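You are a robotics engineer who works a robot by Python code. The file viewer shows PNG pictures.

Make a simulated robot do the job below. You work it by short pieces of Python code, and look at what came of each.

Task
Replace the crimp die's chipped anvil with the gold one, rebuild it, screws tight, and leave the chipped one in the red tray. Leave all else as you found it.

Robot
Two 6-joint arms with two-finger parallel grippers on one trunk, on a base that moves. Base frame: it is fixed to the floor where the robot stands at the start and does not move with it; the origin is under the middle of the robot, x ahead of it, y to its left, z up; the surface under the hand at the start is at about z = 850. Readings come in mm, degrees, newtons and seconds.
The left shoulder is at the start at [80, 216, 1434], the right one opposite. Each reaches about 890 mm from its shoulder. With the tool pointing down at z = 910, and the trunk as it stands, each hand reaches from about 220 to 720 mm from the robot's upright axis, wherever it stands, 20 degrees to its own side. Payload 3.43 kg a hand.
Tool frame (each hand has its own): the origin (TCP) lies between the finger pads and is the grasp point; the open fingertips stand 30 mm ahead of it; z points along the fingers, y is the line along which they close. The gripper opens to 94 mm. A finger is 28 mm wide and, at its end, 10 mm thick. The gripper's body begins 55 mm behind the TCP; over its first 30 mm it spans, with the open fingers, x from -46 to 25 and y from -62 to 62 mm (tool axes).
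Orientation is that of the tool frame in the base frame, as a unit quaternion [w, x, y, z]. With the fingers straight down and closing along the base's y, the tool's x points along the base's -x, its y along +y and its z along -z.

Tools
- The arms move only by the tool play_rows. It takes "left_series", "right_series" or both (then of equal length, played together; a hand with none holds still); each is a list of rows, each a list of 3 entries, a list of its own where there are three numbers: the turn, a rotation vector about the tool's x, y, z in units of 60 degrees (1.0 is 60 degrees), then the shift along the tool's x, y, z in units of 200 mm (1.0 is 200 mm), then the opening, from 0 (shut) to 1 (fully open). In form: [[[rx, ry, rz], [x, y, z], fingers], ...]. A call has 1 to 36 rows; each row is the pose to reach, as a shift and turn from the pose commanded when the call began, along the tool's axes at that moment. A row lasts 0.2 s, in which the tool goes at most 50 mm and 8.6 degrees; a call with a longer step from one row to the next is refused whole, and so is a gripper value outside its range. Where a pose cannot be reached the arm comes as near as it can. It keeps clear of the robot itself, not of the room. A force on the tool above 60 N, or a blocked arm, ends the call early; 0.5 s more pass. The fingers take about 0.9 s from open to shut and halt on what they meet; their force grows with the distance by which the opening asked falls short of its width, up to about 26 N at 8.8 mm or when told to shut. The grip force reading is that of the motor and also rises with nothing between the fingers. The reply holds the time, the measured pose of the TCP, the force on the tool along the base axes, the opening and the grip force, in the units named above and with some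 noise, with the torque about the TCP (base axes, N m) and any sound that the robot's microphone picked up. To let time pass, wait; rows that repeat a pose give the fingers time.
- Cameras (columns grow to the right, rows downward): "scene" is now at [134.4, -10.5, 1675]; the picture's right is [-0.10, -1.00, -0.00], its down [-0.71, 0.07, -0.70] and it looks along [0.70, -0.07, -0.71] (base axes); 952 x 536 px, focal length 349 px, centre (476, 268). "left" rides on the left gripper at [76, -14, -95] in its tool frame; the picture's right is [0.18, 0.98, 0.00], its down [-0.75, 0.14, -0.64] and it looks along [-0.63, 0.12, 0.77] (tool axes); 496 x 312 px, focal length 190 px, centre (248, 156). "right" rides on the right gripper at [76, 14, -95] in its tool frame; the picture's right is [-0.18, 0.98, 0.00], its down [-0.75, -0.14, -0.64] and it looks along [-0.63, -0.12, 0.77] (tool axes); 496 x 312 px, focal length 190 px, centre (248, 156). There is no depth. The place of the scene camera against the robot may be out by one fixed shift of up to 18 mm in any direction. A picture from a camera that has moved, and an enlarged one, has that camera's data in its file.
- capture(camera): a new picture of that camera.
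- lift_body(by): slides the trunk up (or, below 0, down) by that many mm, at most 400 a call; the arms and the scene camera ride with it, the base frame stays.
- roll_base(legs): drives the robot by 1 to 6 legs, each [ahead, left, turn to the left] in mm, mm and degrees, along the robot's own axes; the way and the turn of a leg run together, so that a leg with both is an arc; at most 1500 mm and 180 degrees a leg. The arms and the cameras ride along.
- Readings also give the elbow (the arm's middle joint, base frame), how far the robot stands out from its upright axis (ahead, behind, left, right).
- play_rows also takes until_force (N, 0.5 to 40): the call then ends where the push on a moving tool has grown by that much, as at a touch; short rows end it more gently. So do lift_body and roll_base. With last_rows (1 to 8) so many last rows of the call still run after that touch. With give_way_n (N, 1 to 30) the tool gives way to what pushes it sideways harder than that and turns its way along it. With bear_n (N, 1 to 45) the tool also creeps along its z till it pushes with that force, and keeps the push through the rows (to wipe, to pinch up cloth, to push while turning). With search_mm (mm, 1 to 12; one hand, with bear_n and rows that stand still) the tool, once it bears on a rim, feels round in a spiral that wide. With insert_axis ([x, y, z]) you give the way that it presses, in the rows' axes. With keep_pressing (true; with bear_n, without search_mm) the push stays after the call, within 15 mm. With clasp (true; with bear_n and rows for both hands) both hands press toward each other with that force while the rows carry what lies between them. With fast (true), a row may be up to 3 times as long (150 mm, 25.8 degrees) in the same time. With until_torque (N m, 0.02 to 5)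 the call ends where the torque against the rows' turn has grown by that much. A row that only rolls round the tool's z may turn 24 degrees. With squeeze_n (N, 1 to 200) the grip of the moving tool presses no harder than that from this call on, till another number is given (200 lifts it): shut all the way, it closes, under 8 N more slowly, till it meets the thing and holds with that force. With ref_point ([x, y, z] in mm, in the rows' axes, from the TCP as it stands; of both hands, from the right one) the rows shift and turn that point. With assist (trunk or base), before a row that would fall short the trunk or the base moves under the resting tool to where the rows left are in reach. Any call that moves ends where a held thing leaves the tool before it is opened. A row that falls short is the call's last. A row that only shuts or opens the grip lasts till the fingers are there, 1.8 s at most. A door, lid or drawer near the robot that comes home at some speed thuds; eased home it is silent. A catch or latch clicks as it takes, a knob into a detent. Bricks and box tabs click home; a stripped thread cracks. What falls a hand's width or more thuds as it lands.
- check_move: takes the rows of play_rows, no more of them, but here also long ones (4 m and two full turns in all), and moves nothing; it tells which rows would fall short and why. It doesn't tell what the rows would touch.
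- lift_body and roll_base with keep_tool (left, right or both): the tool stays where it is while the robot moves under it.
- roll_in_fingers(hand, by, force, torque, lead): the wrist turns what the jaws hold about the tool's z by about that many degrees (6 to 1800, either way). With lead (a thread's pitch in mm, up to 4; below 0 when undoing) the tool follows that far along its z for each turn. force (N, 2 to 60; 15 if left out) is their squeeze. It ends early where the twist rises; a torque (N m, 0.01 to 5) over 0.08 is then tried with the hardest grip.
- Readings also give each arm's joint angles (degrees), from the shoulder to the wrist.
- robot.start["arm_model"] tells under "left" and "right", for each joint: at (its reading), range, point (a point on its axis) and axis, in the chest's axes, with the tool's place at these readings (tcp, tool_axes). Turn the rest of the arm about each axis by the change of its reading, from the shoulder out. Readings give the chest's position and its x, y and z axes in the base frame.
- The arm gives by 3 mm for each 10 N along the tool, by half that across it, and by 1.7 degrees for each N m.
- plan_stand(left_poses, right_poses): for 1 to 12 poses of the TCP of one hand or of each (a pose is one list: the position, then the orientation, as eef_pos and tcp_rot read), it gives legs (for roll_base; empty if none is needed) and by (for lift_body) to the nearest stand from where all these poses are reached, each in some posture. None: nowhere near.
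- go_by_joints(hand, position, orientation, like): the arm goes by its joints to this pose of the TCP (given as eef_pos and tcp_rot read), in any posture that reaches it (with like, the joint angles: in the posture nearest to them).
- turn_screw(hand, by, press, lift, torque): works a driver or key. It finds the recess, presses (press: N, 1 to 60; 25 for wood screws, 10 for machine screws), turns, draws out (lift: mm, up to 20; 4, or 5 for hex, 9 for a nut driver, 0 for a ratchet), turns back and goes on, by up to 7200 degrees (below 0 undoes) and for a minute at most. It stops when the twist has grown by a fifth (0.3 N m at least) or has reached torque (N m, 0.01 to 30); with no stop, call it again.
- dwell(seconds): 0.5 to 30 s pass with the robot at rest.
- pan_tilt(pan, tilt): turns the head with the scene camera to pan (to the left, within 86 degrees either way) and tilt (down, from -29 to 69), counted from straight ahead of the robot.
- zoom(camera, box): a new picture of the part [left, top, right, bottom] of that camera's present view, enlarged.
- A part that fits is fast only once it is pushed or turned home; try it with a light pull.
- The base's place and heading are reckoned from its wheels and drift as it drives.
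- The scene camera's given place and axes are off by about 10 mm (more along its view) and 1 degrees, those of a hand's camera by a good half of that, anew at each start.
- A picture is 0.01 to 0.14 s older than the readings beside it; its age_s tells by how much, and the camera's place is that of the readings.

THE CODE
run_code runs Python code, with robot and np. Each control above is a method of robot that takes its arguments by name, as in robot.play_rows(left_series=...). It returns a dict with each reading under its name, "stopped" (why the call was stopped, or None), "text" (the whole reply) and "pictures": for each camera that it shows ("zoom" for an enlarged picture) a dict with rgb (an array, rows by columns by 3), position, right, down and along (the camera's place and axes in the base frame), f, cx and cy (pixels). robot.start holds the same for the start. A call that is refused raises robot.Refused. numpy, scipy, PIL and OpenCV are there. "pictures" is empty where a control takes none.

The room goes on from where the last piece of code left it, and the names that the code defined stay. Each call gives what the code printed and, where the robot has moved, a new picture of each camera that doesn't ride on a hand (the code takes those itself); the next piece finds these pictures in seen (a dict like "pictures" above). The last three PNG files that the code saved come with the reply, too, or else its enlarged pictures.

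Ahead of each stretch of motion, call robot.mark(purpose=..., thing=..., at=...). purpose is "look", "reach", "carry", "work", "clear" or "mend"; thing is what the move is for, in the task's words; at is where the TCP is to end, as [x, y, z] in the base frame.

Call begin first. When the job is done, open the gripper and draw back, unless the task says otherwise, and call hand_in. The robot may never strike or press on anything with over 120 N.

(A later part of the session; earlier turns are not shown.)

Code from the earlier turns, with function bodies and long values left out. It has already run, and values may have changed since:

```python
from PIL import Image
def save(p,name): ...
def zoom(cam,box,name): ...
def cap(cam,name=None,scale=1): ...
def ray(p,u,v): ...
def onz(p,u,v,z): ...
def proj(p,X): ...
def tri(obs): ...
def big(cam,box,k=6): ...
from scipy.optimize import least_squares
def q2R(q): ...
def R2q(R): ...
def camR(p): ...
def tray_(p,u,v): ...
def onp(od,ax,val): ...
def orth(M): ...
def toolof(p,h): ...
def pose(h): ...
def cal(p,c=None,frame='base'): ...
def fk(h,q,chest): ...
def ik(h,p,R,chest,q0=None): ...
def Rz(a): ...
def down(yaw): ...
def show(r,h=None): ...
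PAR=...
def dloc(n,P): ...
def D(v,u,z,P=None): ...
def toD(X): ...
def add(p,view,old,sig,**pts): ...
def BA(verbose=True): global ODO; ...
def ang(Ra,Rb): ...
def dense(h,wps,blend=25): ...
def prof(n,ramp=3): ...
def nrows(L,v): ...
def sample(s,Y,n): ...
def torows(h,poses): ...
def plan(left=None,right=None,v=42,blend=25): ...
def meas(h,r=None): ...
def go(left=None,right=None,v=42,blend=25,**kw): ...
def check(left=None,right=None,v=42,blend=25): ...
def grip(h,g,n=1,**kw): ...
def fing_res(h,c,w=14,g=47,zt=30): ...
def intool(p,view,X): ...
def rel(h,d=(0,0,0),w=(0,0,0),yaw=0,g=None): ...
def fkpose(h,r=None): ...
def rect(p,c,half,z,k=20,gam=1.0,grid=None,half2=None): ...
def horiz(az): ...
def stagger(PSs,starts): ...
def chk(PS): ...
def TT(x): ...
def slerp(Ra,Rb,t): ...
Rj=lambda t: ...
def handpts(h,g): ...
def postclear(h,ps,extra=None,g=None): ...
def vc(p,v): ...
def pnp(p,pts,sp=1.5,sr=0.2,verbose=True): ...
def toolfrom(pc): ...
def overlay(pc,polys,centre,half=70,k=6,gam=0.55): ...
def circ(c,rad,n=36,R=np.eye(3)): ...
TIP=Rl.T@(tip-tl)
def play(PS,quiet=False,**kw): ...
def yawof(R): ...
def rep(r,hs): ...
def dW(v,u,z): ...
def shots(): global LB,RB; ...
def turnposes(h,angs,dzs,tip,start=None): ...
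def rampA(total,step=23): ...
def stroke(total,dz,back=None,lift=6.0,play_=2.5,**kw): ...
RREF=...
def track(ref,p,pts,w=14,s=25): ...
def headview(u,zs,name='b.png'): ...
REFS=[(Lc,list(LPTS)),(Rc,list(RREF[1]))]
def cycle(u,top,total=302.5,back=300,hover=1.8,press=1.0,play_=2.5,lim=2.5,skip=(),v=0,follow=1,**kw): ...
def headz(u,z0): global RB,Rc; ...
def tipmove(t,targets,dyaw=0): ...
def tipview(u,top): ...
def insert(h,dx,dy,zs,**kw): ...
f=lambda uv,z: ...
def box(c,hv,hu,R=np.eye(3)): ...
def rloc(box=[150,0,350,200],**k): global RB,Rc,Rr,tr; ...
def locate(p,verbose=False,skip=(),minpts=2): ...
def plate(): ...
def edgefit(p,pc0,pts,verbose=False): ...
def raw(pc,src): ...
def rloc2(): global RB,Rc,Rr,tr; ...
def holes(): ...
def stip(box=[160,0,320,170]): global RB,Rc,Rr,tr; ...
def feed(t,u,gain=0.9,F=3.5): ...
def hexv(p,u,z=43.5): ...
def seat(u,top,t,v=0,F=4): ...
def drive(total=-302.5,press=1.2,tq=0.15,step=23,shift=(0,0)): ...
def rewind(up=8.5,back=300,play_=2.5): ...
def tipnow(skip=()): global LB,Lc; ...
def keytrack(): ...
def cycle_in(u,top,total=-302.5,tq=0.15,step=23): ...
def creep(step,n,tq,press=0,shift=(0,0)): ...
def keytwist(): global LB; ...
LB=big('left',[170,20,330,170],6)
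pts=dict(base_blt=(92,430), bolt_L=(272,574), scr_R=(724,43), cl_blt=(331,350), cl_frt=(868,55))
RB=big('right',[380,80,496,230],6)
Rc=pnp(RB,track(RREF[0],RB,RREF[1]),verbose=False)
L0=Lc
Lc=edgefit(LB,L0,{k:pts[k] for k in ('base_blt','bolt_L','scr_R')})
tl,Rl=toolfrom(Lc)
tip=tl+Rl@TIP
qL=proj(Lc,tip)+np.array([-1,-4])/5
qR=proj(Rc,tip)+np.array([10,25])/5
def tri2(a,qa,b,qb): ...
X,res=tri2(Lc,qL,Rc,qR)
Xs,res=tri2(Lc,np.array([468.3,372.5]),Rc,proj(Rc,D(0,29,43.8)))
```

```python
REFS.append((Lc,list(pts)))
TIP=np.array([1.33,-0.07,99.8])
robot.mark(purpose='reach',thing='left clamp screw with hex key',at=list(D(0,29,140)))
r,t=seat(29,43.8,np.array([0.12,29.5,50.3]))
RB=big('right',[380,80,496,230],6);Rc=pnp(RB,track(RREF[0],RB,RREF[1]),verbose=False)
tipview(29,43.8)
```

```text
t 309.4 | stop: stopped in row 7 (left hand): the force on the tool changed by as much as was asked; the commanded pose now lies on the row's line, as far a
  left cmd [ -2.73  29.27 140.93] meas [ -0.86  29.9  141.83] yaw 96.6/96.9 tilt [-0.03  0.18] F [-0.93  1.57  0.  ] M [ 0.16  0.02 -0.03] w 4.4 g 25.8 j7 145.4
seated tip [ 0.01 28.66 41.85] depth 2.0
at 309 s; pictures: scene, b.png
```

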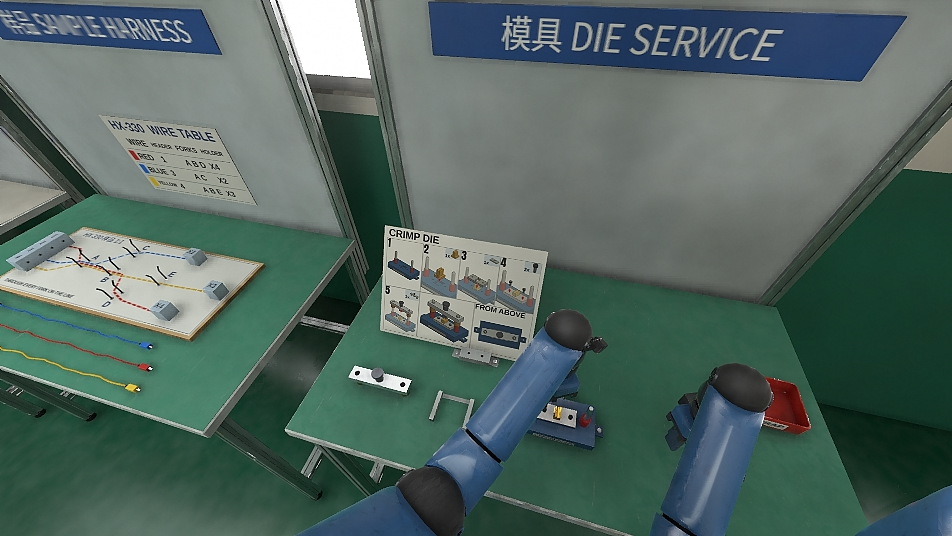

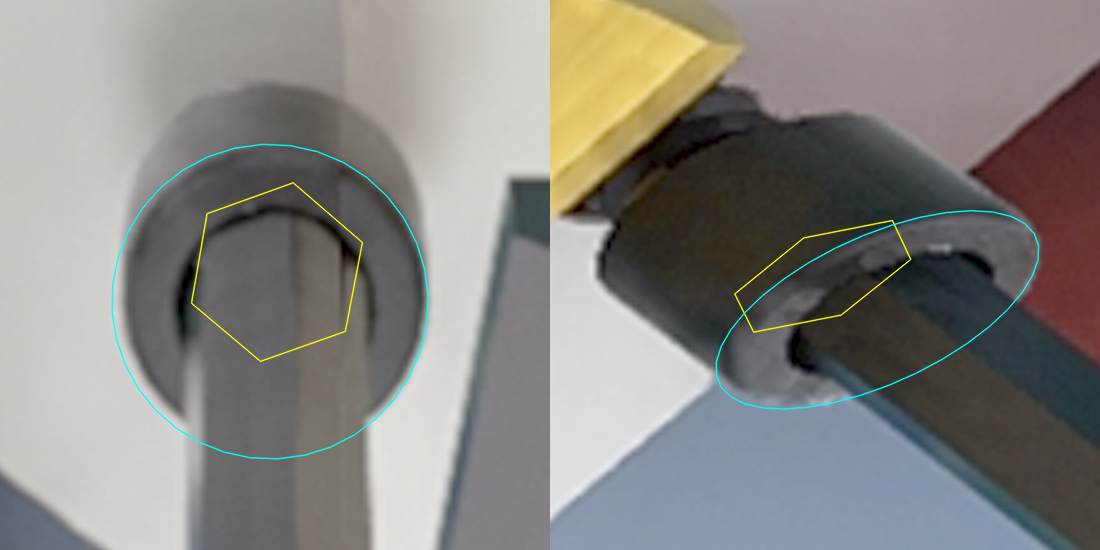

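```python
r=play({'left':tipmove(t,[(t[0]-0.2,t[1]+0.25,z) for z in np.arange(t[2]-1.2,t[2]-5.1,-1.2)])},until_force=4)
t=tipnow();print(t,43.8-t[2])
```

```text
t 311.1 | stop: stopped in row 4 (left hand): the force on the tool changed by as much as was asked; the commanded pose now lies on the row's line, as far a
  left cmd [ -2.76  29.31 140.75] meas [  0.72  29.78 140.91] yaw 96.6/96.9 tilt [0.11 0.02] F [-0.63  0.51  0.8 ] M [ 0.07  0.03 -0.01] w 4.4 g 26.2 j7 145.3
[-0.04 28.52 40.09] 3.71237914202532
at 311 s; pictures: scene, 1803_zoom.png, 1804_zoom.png, 1805_zoom.png
```

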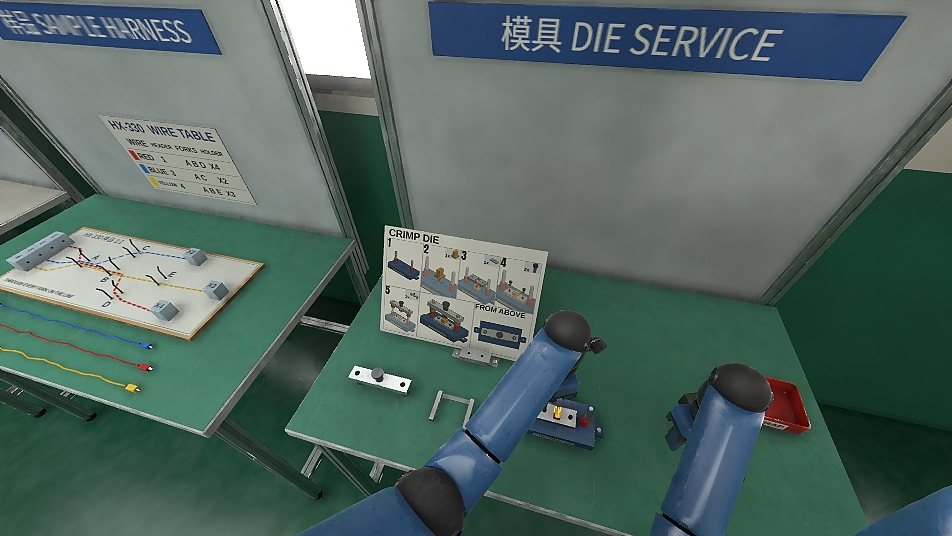

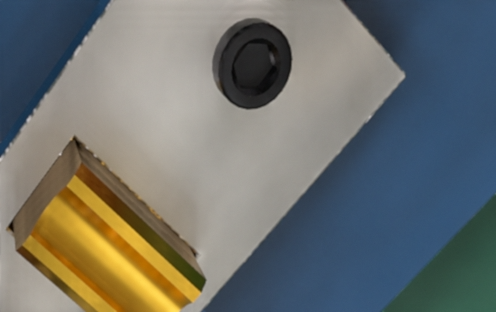

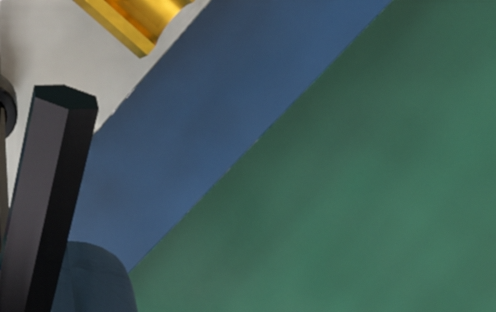

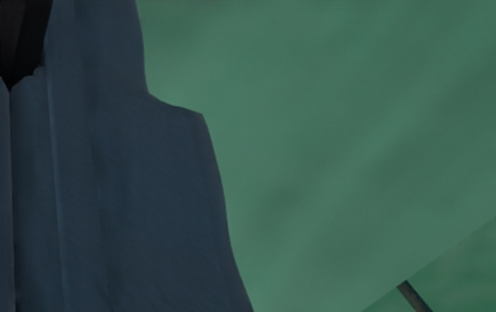

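```python
robot.mark(purpose='work',thing='left clamp screw (drive in)',at=list(D(0,29,140)))
r=drive()
if r['stopped'] is None:
    r=rewind()
    t=tipnow();print(t)
RB=big('right',[380,80,496,230],6);Rc=pnp(RB,track(RREF[0],RB,RREF[1]),verbose=False)
topL=43.8-0.833
tipview(29,topL)
```

```text
t 314.4 | stop: 
  left cmd [ -3.4   28.2  138.71] meas [ -1.6   28.73 139.6 ] yaw 154.1/154.1 tilt [0.08 0.17] F [-0.1   0.82  2.6 ] M [ 0.04 -0.03  0.01] w 4.4 g 25.9 j7 -157.2
t 318.1 | stop: 
  left cmd [ -2.76  29.31 147.21] meas [ -0.76  29.78 146.9 ] yaw 96.6/96.9 tilt [0.09 0.09] F [-0.26 -0.42  0.1 ] M [-0.02  0.02 -0.01] w 4.4 g 26.3 j7 145.3
[ 0.12 29.02 46.6 ]
at 318 s; pictures: scene, b.png
```

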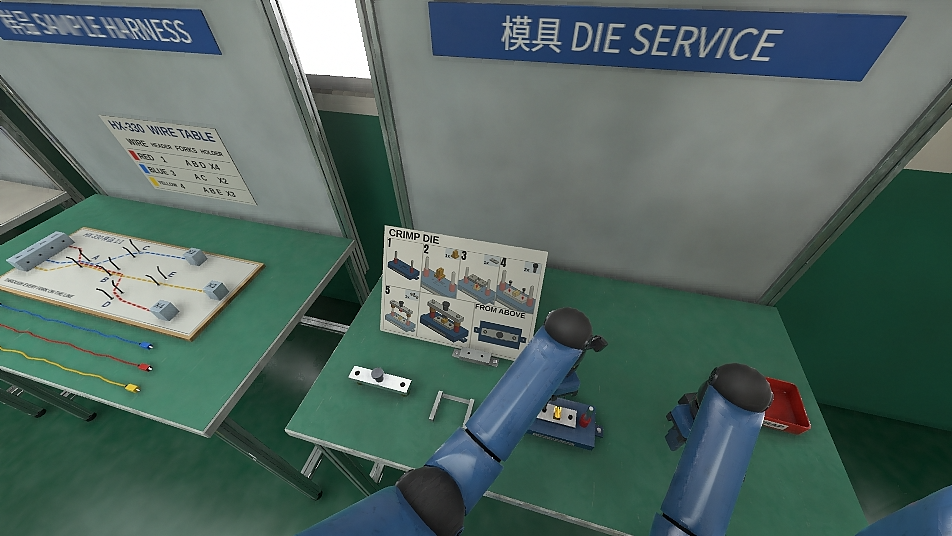

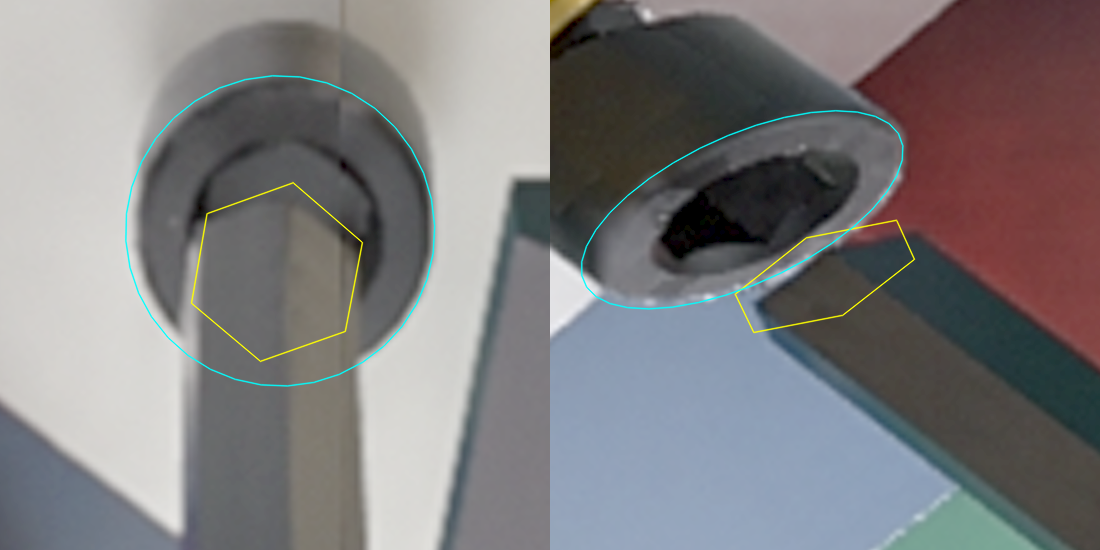

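```python
tl,Rl=toolfrom(Lc);tip=tl+Rl@TIP
qL=proj(Lc,tip)+np.array([-4,18])/5;qR=proj(Rc,tip)+np.array([20,12])/5
X,res=tri2(Lc,qL,Rc,qR);print(toD(X),res,Rl.T@(X-tl))
save(LB,'a.png')
TIP=Rl.T@(X-tl);tipview(29,topL)
```

```text
[ 0.08 29.33 47.19] [-0.21 -0.54  0.45 -0.26] [ 1.04 -0.18 99.21]
at 318 s; pictures: a.png, b.png
```

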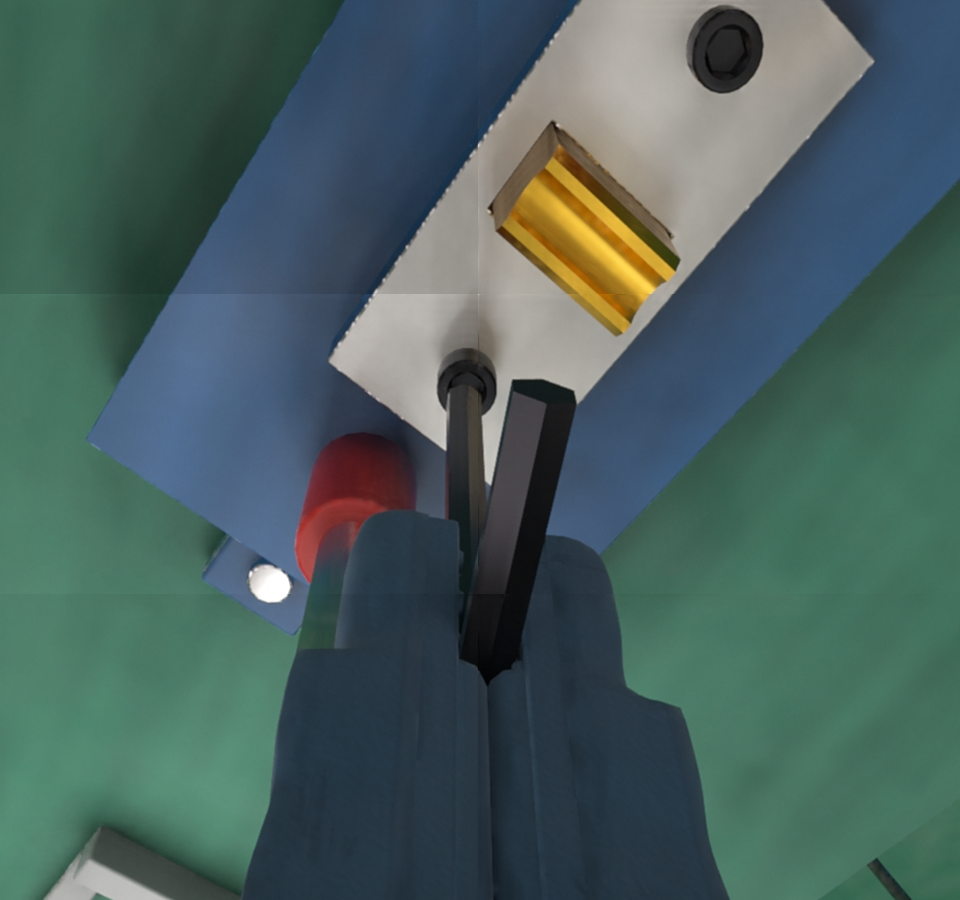

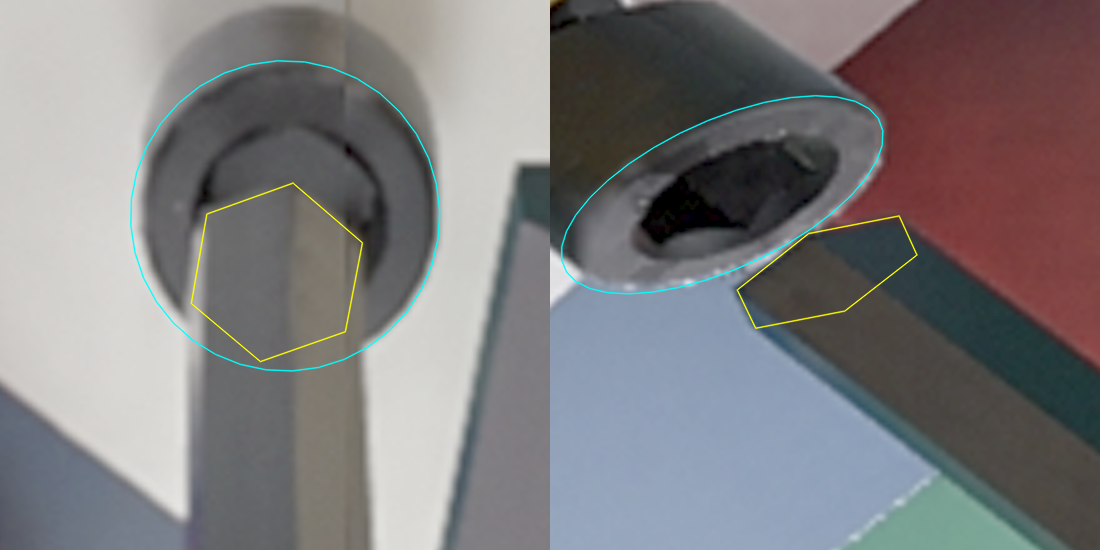

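```python
robot.mark(purpose='work',thing='left clamp screw (drive in)',at=list(D(0,29,139)))
r=cycle_in(28.95,topL)
if r['stopped'] is None:
    r=rewind();topL-=0.833
t=tipnow();print(t)
RB=big('right',[380,80,496,230],6);Rc=pnp(RB,track(RREF[0],RB,RREF[1]),verbose=False)
tipview(29,topL)
```

```text
tip [ 0.08 29.34 47.17]
t 322.2 | stop: 
  left cmd [ -3.23  28.04 136.96] meas [ -0.89  28.21 137.59] yaw 154.1/154.3 tilt [-0.05  0.16] F [-2.09  1.23  5.  ] M [0.04 0.18 0.  ] w 4.4 g 26.2 j7 -157.1
t 326.0 | stop: 
  left cmd [ -2.82  28.97 145.46] meas [ -0.52  30.28 144.06] yaw 96.6/96.7 tilt [ 0.06 -0.  ] F [-0.75 -0.29 -0.9 ] M [ 0.03 -0.01 -0.04] w 4.4 g 25.9 j7 145.1
[-0.54 29.17 44.97]
at 326 s; pictures: scene, b.png
```

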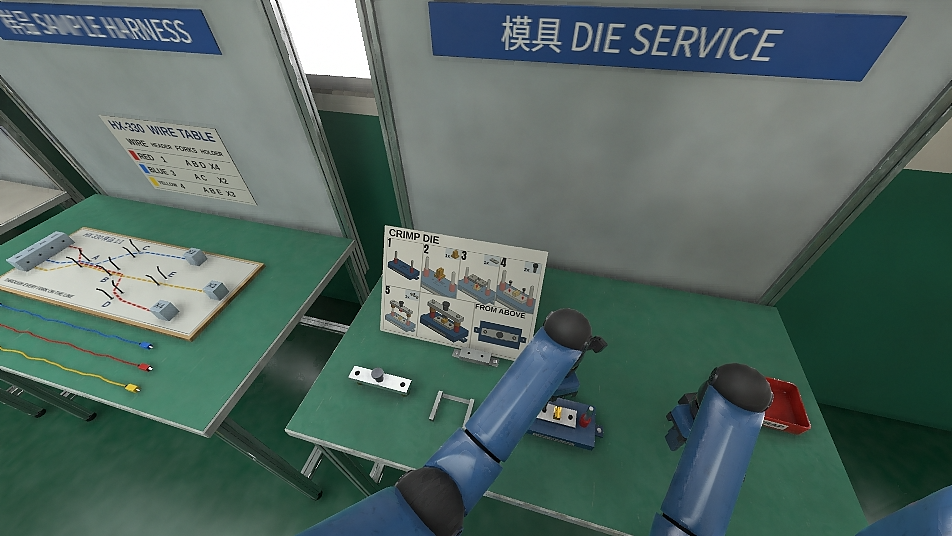

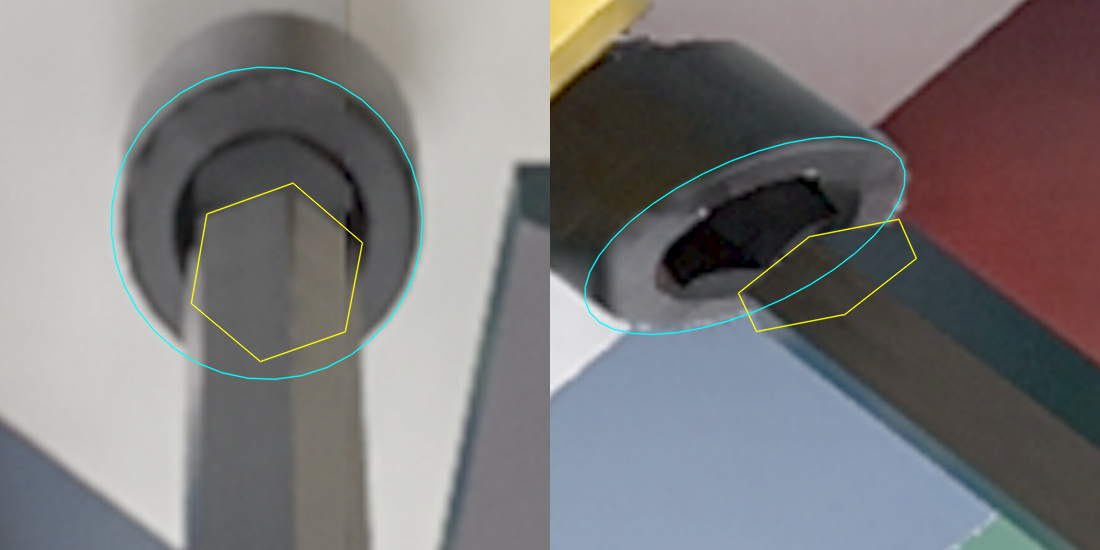

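```python
robot.mark(purpose='work',thing='left clamp screw (drive in)',at=list(D(0,29,138)))
r=cycle_in(28.95,topL+0.3)
if r['stopped'] is None:
    r=rewind();topL-=0.833
t=tipnow();print(t,topL)
RB=big('right',[380,80,496,230],6);Rc=pnp(RB,track(RREF[0],RB,RREF[1]),verbose=False)
tipview(29,topL)
```

```text
tip [-0.54 29.18 44.96]
t 330.2 | stop: 
  left cmd [ -2.77  27.85 136.9 ] meas [ -0.92  28.3  137.53] yaw 154.1/154.2 tilt [0.1 0.1] F [-1.08  0.01  3.5 ] M [ 0.06  0.1  -0.01] w 4.4 g 26.2 j7 -157.3
t 333.9 | stop: 
  left cmd [ -2.36  28.77 145.4 ] meas [  1.34  27.46 144.2 ] yaw 96.6/96.8 tilt [ 0.1  -0.05] F [ 0.42 -0.26  0.4 ] M [-0.01 -0.    0.  ] w 4.4 g 25.7 j7 145.3
[ 1.4  27.11 44.81] 41.301
at 334 s; pictures: scene, b.png
```

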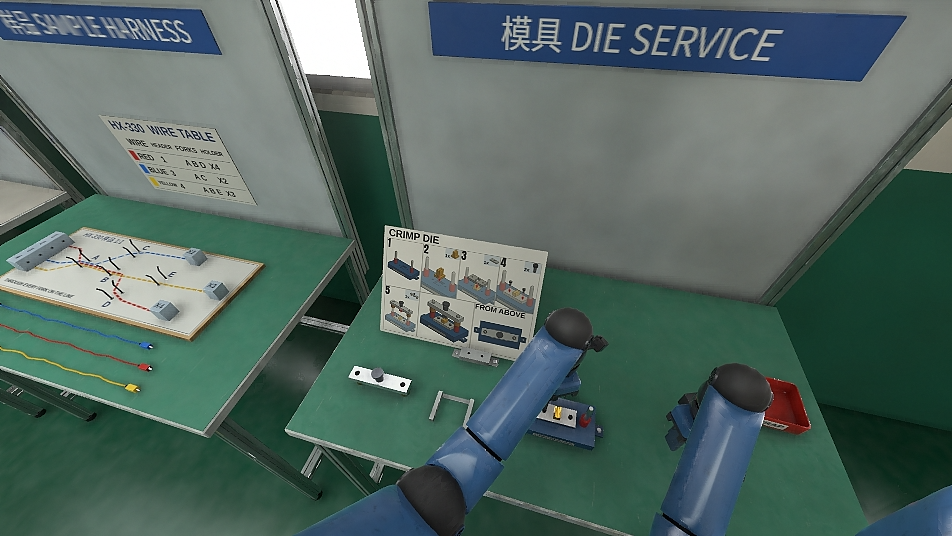

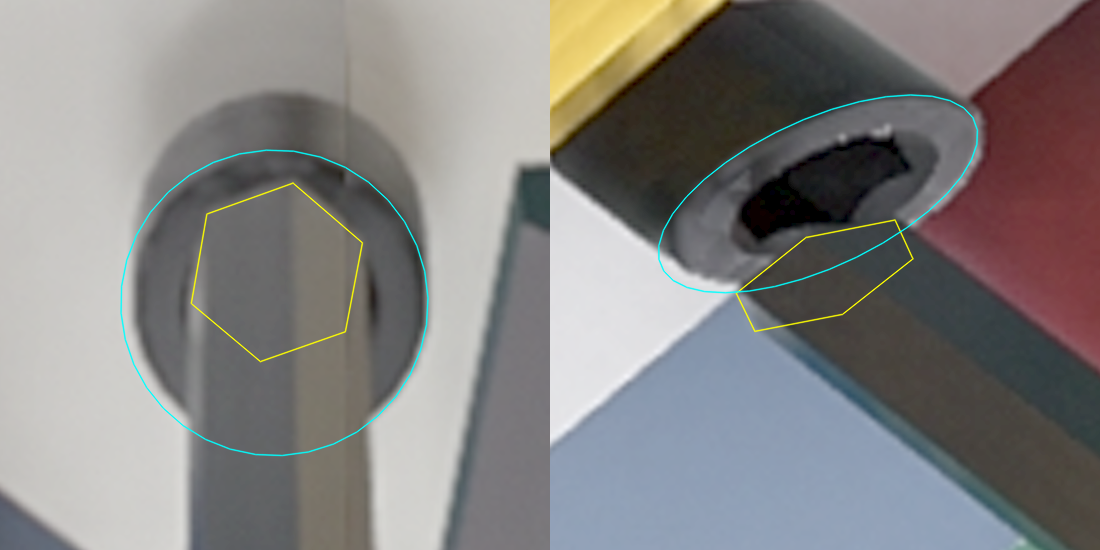

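```python
topL=41.55
robot.mark(purpose='reach',thing='left clamp screw with hex key',at=list(D(0,29,142)))
e=np.array([-t[0],28.95-t[1]])*0.45
r=play({'left':tipmove(t,[(t[0]+e[0],t[1]+e[1],z) for z in (44.4,44.0,43.6)])},until_force=4)
t=tipnow();print(t)
RB=big('right',[380,80,496,230],6);Rc=pnp(RB,track(RREF[0],RB,RREF[1]),verbose=False)
tipview(29,topL)
```

```text
t 335.0 | stop: 
  left cmd [ -2.99  29.6  144.18] meas [ -1.56  30.33 143.04] yaw 96.6/96.7 tilt [ 0.03 -0.1 ] F [-0.51 -0.63 -0.3 ] M [ 0.01 -0.02 -0.03] w 4.4 g 25.8 j7 145.0
[-0.22 29.1  43.98]
at 335 s; pictures: scene, b.png
```

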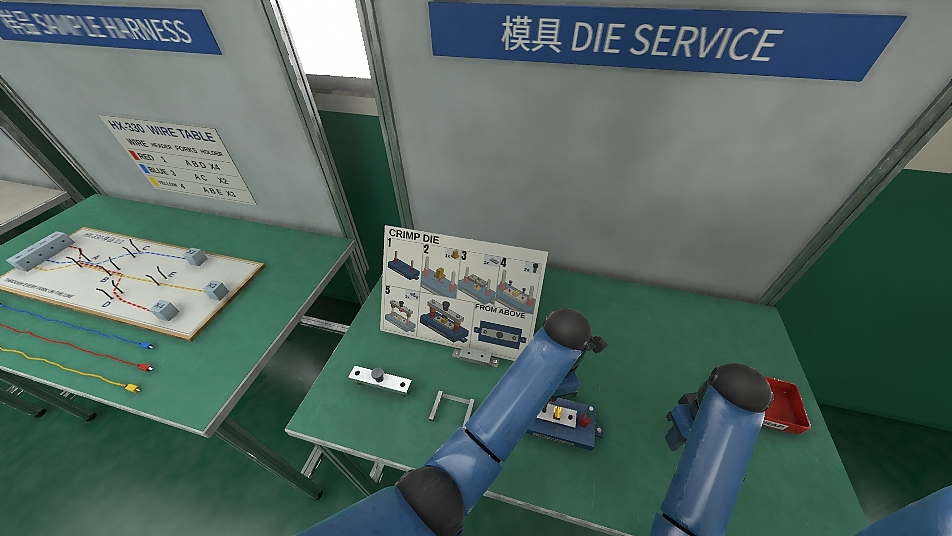

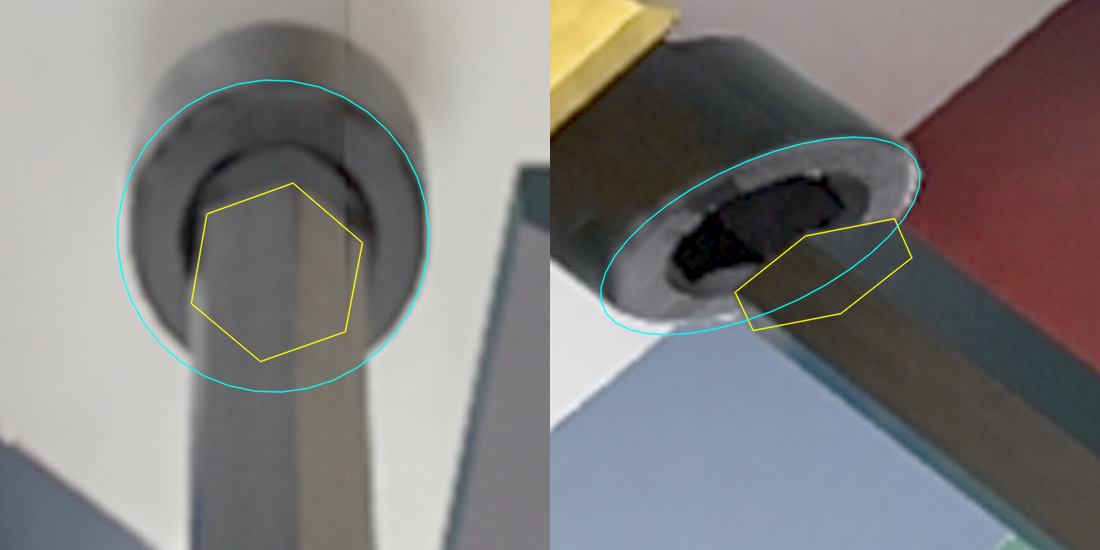

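```python
topL=41.4
robot.mark(purpose='work',thing='left clamp screw (drive in)',at=list(D(0,29,137)))
r=cycle_in(28.9,topL+0.3)
if r['stopped'] is None:
    r=rewind();topL-=0.833
t=tipnow();print(t,topL)
RB=big('right',[380,80,496,230],6);Rc=pnp(RB,track(RREF[0],RB,RREF[1]),verbose=False)
tipview(29,topL)
```

```text
tip [-0.22 29.09 44.01]
t 339.2 | stop: 
  left cmd [ -3.21  28.52 135.83] meas [ -0.63  28.11 136.21] yaw 154.1/154.0 tilt [-0.24  0.02] F [-0.5  -0.09  1.4 ] M [ 0.01  0.07 -0.04] w 4.4 g 26.2 j7 -157.4
t 343.0 | stop: 
  left cmd [ -2.81  29.44 144.33] meas [ -1.19  29.83 143.42] yaw 96.6/96.8 tilt [0.12 0.04] F [-0.39  0.17 -1.2 ] M [-0.01 -0.    0.03] w 4.4 g 25.5 j7 145.2
[-0.66 28.61 44.45] 40.567
at 343 s; pictures: scene, b.png
```

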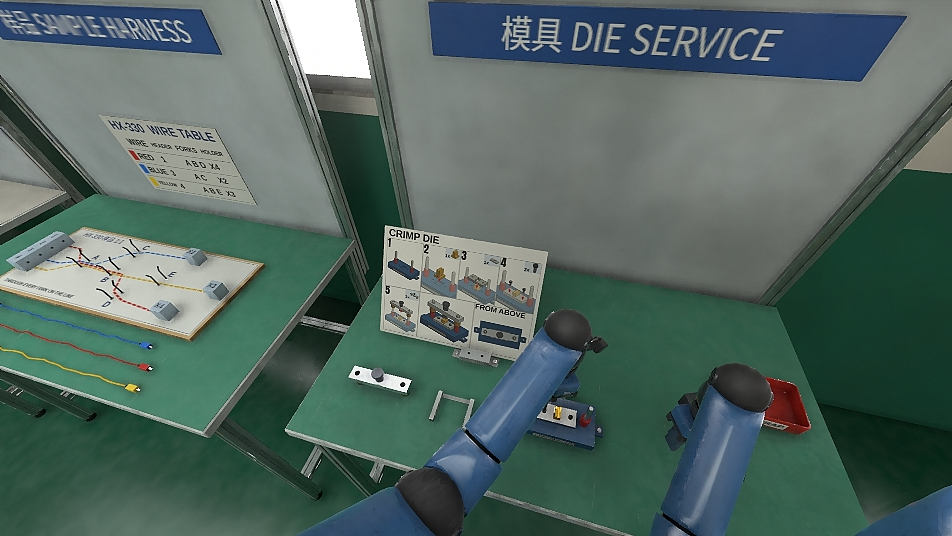

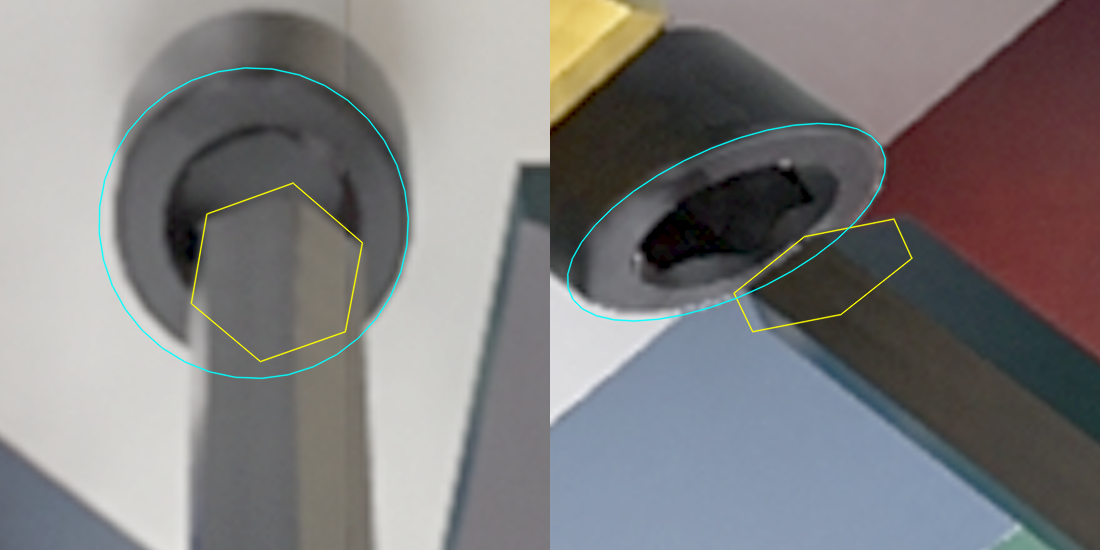

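```python
robot.mark(purpose='work',thing='left clamp screw (drive home and tighten)',at=list(D(0,29,136)))
r=cycle_in(28.9,topL+0.1,total=-222,tq=0.12)
if r['stopped'] is None:
    r=creep(4,11,0.15,press=0.6)
t=tipnow() if False else None
save(big('left',[170,20,330,170],6),'a.png')
RB=big('right',[380,80,496,230],6);save(RB,'b.png')
```

```text
tip [-0.65 28.62 44.44]
t 346.4 | stop: 
  left cmd [ -1.69  27.81 134.75] meas [  1.12  28.89 135.48] yaw -125.4/-125.4 tilt [-0.05 -0.36] F [-1.44 -2.38  6.9 ] M [-0.13  0.13  0.  ] w 4.4 g 25.8 j7 -77.0
t 348.9 | stop: stopped in row 9 (left hand): the torque grew by the amount asked; the commanded pose is now the measured one
  left cmd [ -2.21  27.99 134.06] meas [  0.42  27.65 135.72] yaw -156.2/-156.2 tilt [0.21 0.2 ] F [-0.5  -0.09  0.6 ] M [0.   0.02 0.04] w 4.5 g 26.1 j7 -107.6
at 349 s; pictures: scene, a.png, b.png
```

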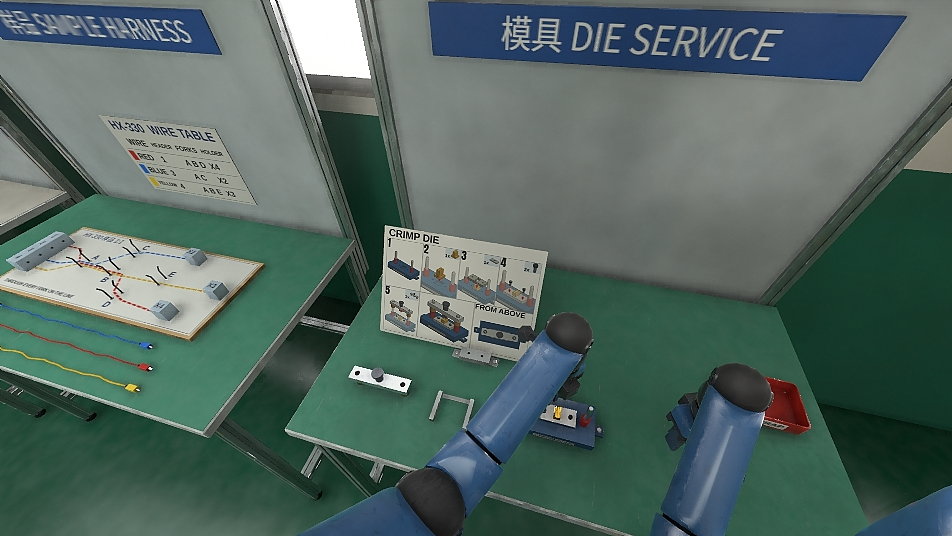

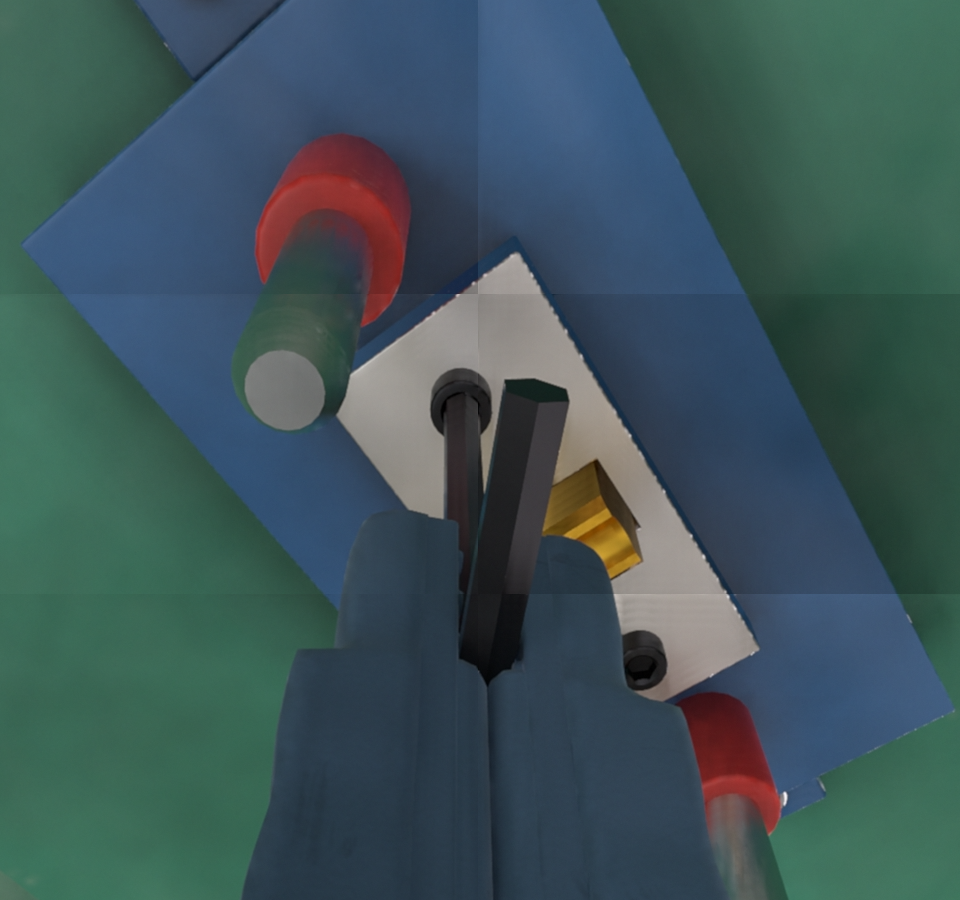

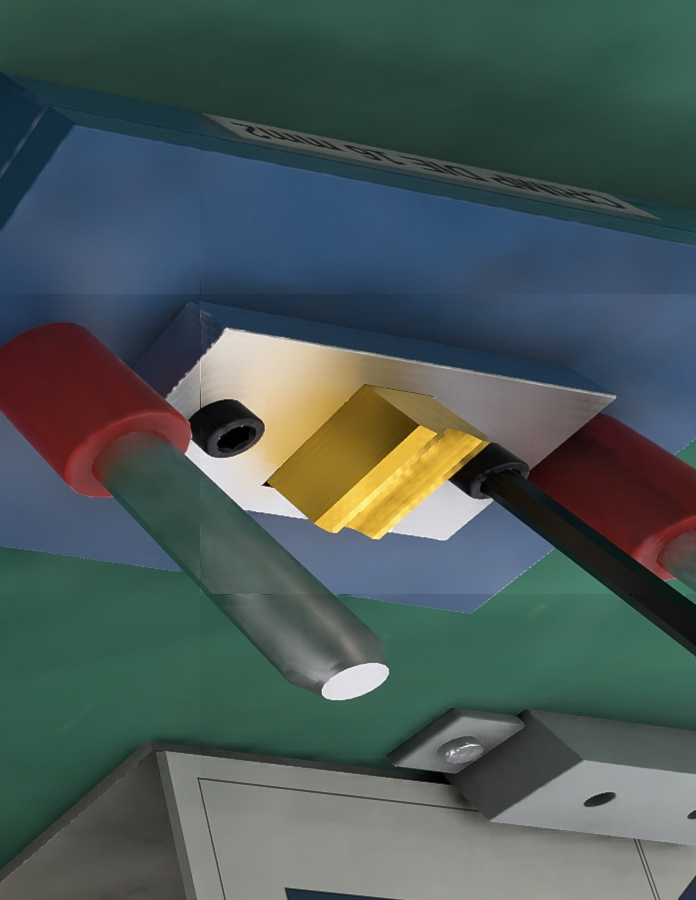

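```python
robot.mark(purpose='work',thing='left clamp screw (tighten)',at=list(D(0,29,135)))
r=creep(3,10,0.5,press=0.8)
save(big('left',[170,20,330,170],6),'a.png')
```

```text
t 352.4 | stop: 
  left cmd [ -2.56  28.41 133.18] meas [ -0.11  28.34 135.39] yaw 173.8/174.2 tilt [0.52 0.02] F [-0.61  0.19  2.4 ] M [-0.18 -0.17  0.37] w 6.1 g 26.1 j7 -137.2
at 352 s; pictures: scene, a.png
```

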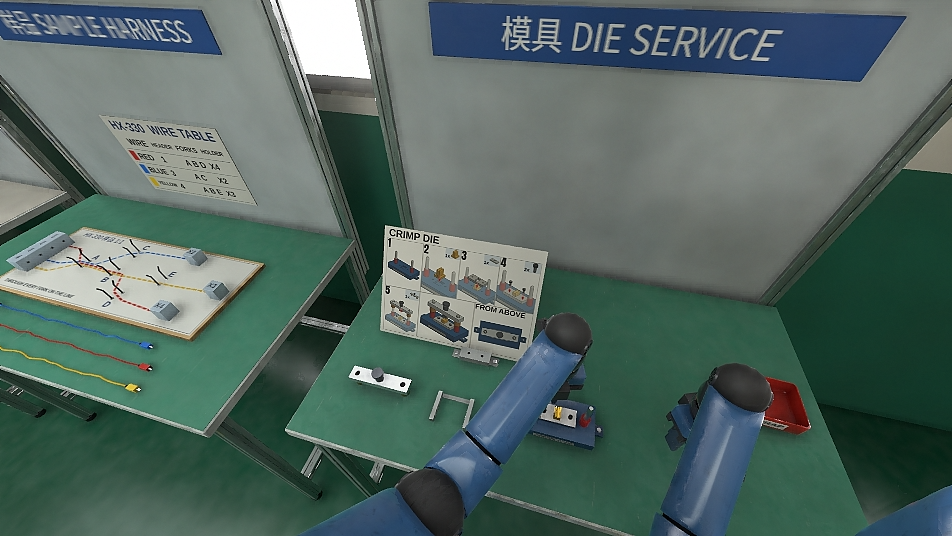

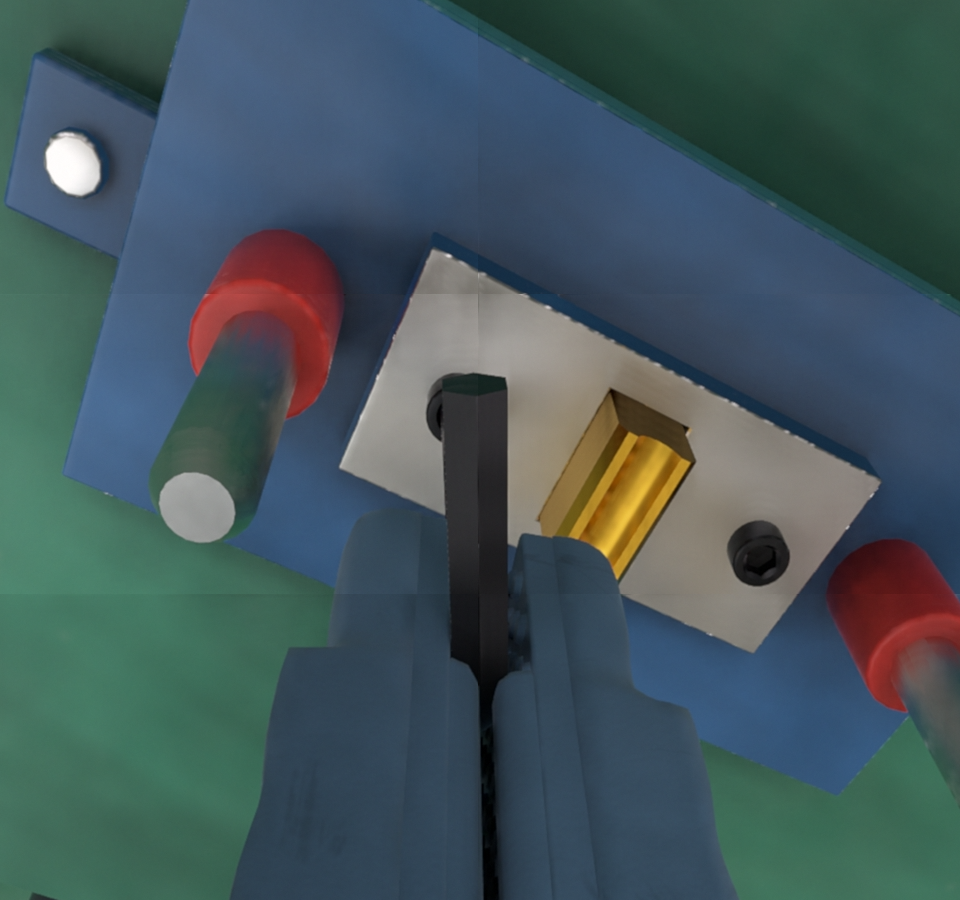

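```python
for i,(p,n) in enumerate(REFS): print(i,p['cam'],np.round(toD(p['position'])),n)
ims=[]
for i,(p,n) in enumerate(REFS):
    row=[]
    for u in (29,-29):
        im=rect(p,[0,u,39.8],6,39.8,14).astype(np.float32)
        row.append(np.clip((im/255)**0.5*300,0,255).astype(np.uint8))
    ims.append(np.vstack(row))
n=len(ims);ims+= [np.zeros_like(ims[0])]*(14-n)
Image.fromarray(np.vstack([np.hstack(ims[:7]),np.hstack(ims[7:14])])).save('a.png')
```

```text
0 left [ 63.  47. 225.] ['post_L', 'cl_blt', 'cl_flt', 'cl_frt', 'scr_R']
1 right [ -94. -242.  205.] ['post_R', 'cl_frt', 'cl_flt', 'cl_blt', 'base_frt', 'base_blt']
2 left [ 64.  46. 229.] ['post_L', 'cl_blt', 'cl_flt', 'cl_frt', 'cl_brt', 'bolt_L', 'base_flt', 'base_frt']
3 left [ 64. -15. 227.] ['post_R', 'cl_blt', 'cl_flt', 'cl_brt', 'bolt_R', 'base_brt']
4 left [ 51. -72. 231.] ['post_R', 'post_L', 'cl_brt', 'cl_frt', 'cl_blt', 'cl_flt', 'bolt_R', 'base_frt', 'base_flt']
5 right [-22. -78. 166.] ['post_R', 'base_blt', 'thr_R', 'thr_L']
6 right [-24. -75. 171.] ['post_R', 'base_flt', 'thr_R']
7 right [-21. -78. 184.] ['post_R', 'base_blt']
8 right [-23. -78. 158.] ['post_R']
9 right [-20. -49. 181.] ['cl_brt', 'cl_frt', 'cl_flt', 'hole_R']
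10 right [ -21. -107.  181.] ['post_R', 'base_frt', 'base_brt', 'base_flt', 'bolt_R']
11 right [ -23. -107.  179.] ['post_R', 'base_frt', 'base_brt', 'base_flt', 'bolt_R']
12 left [ 41. -23. 232.] ['base_blt', 'bolt_L', 'scr_R', 'cl_blt', 'cl_frt']
at 352 s; pictures: a.png
```

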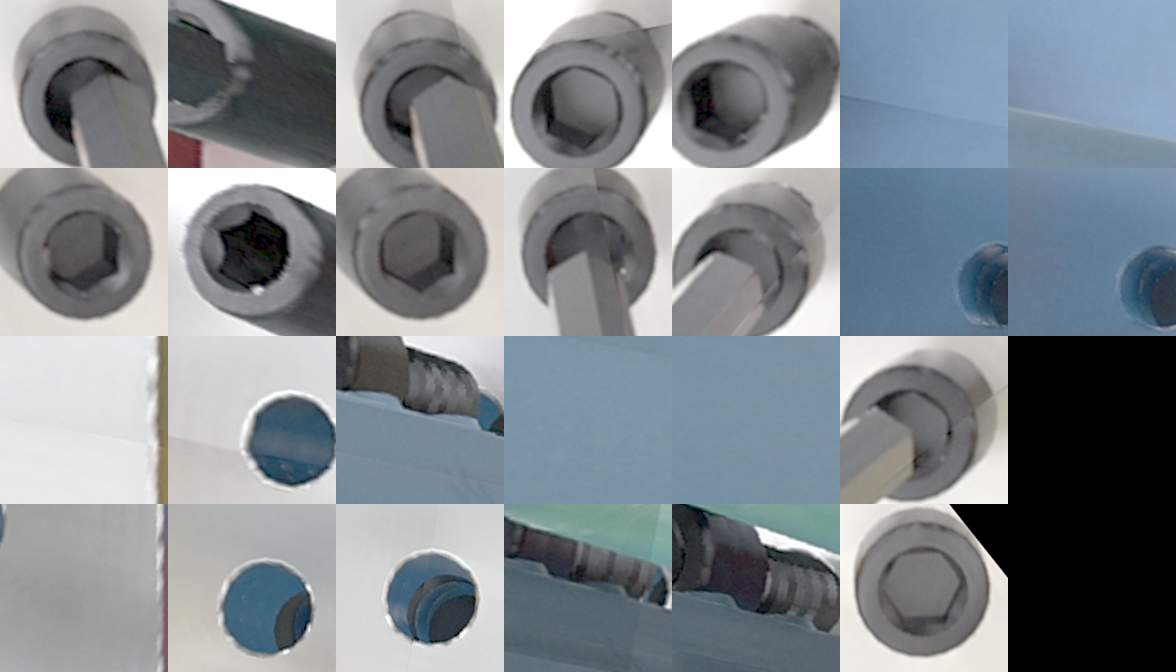

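```python
G=globals()
ims=[]
for nm in ('LB6','LB7','LB12','RB4','RB5','RB6','RB11'):
    p=G[nm];pc=cal(p);print(nm,np.round(toD(pc['position'])),p['rgb'].shape,np.round(proj(pc,D(0,29,39.8))),np.round(proj(pc,D(0,-29,39.8))))
    row=[]
    for u in (29,-29):
        im=rect(pc,[0,u,39.8],8,39.8,10).astype(np.float32)
        row.append(np.clip((im/255)**0.5*300,0,255).astype(np.uint8))
    ims.append(np.vstack(row))
Image.fromarray(np.hstack(ims)).save('a.png')
def sock(p,u,z=39.8,k=40,hw=5.5):
    im=rect(p,[0,u,z],hw,z,k).astype(np.float32);return np.clip((im/255)**0.6*450,0,255).astype(np.uint8)
Image.fromarray(np.vstack([np.hstack([sock(REFS[0][0],-29),sock(REFS[2][0],-29),sock(REFS[12][0],-29)]),np.hstack([sock(REFS[0][0],29),sock(REFS[1][0],-29),sock(Rc,-29)])])).save('b.png')
```

```text
LB6 [-13. 358. 136.] (860, 720, 3) [ 131. 2329.] [ 140. 2157.]
LB7 [-67. 426. 221.] (600, 900, 3) [-1740.  -390.] [-2339.  -571.]
LB12 [-42.  83. 228.] (900, 720, 3) [339. 390.] [149. 628.]
RB4 [ 40. -78. 212.] (690, 390, 3) [203. 583.] [203. 222.]
RB5 [-78. 172. 169.] (900, 800, 3) [-4613. -7916.] [ 7005. 13523.]
RB6 [-79. 173. 136.] (900, 800, 3) [17818. 26662.] [3045. 5254.]
RB11 [ -95. -241.  204.] (900, 696, 3) [494. 486.] [230. 444.]
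at 352 s; pictures: a.png, b.png
```

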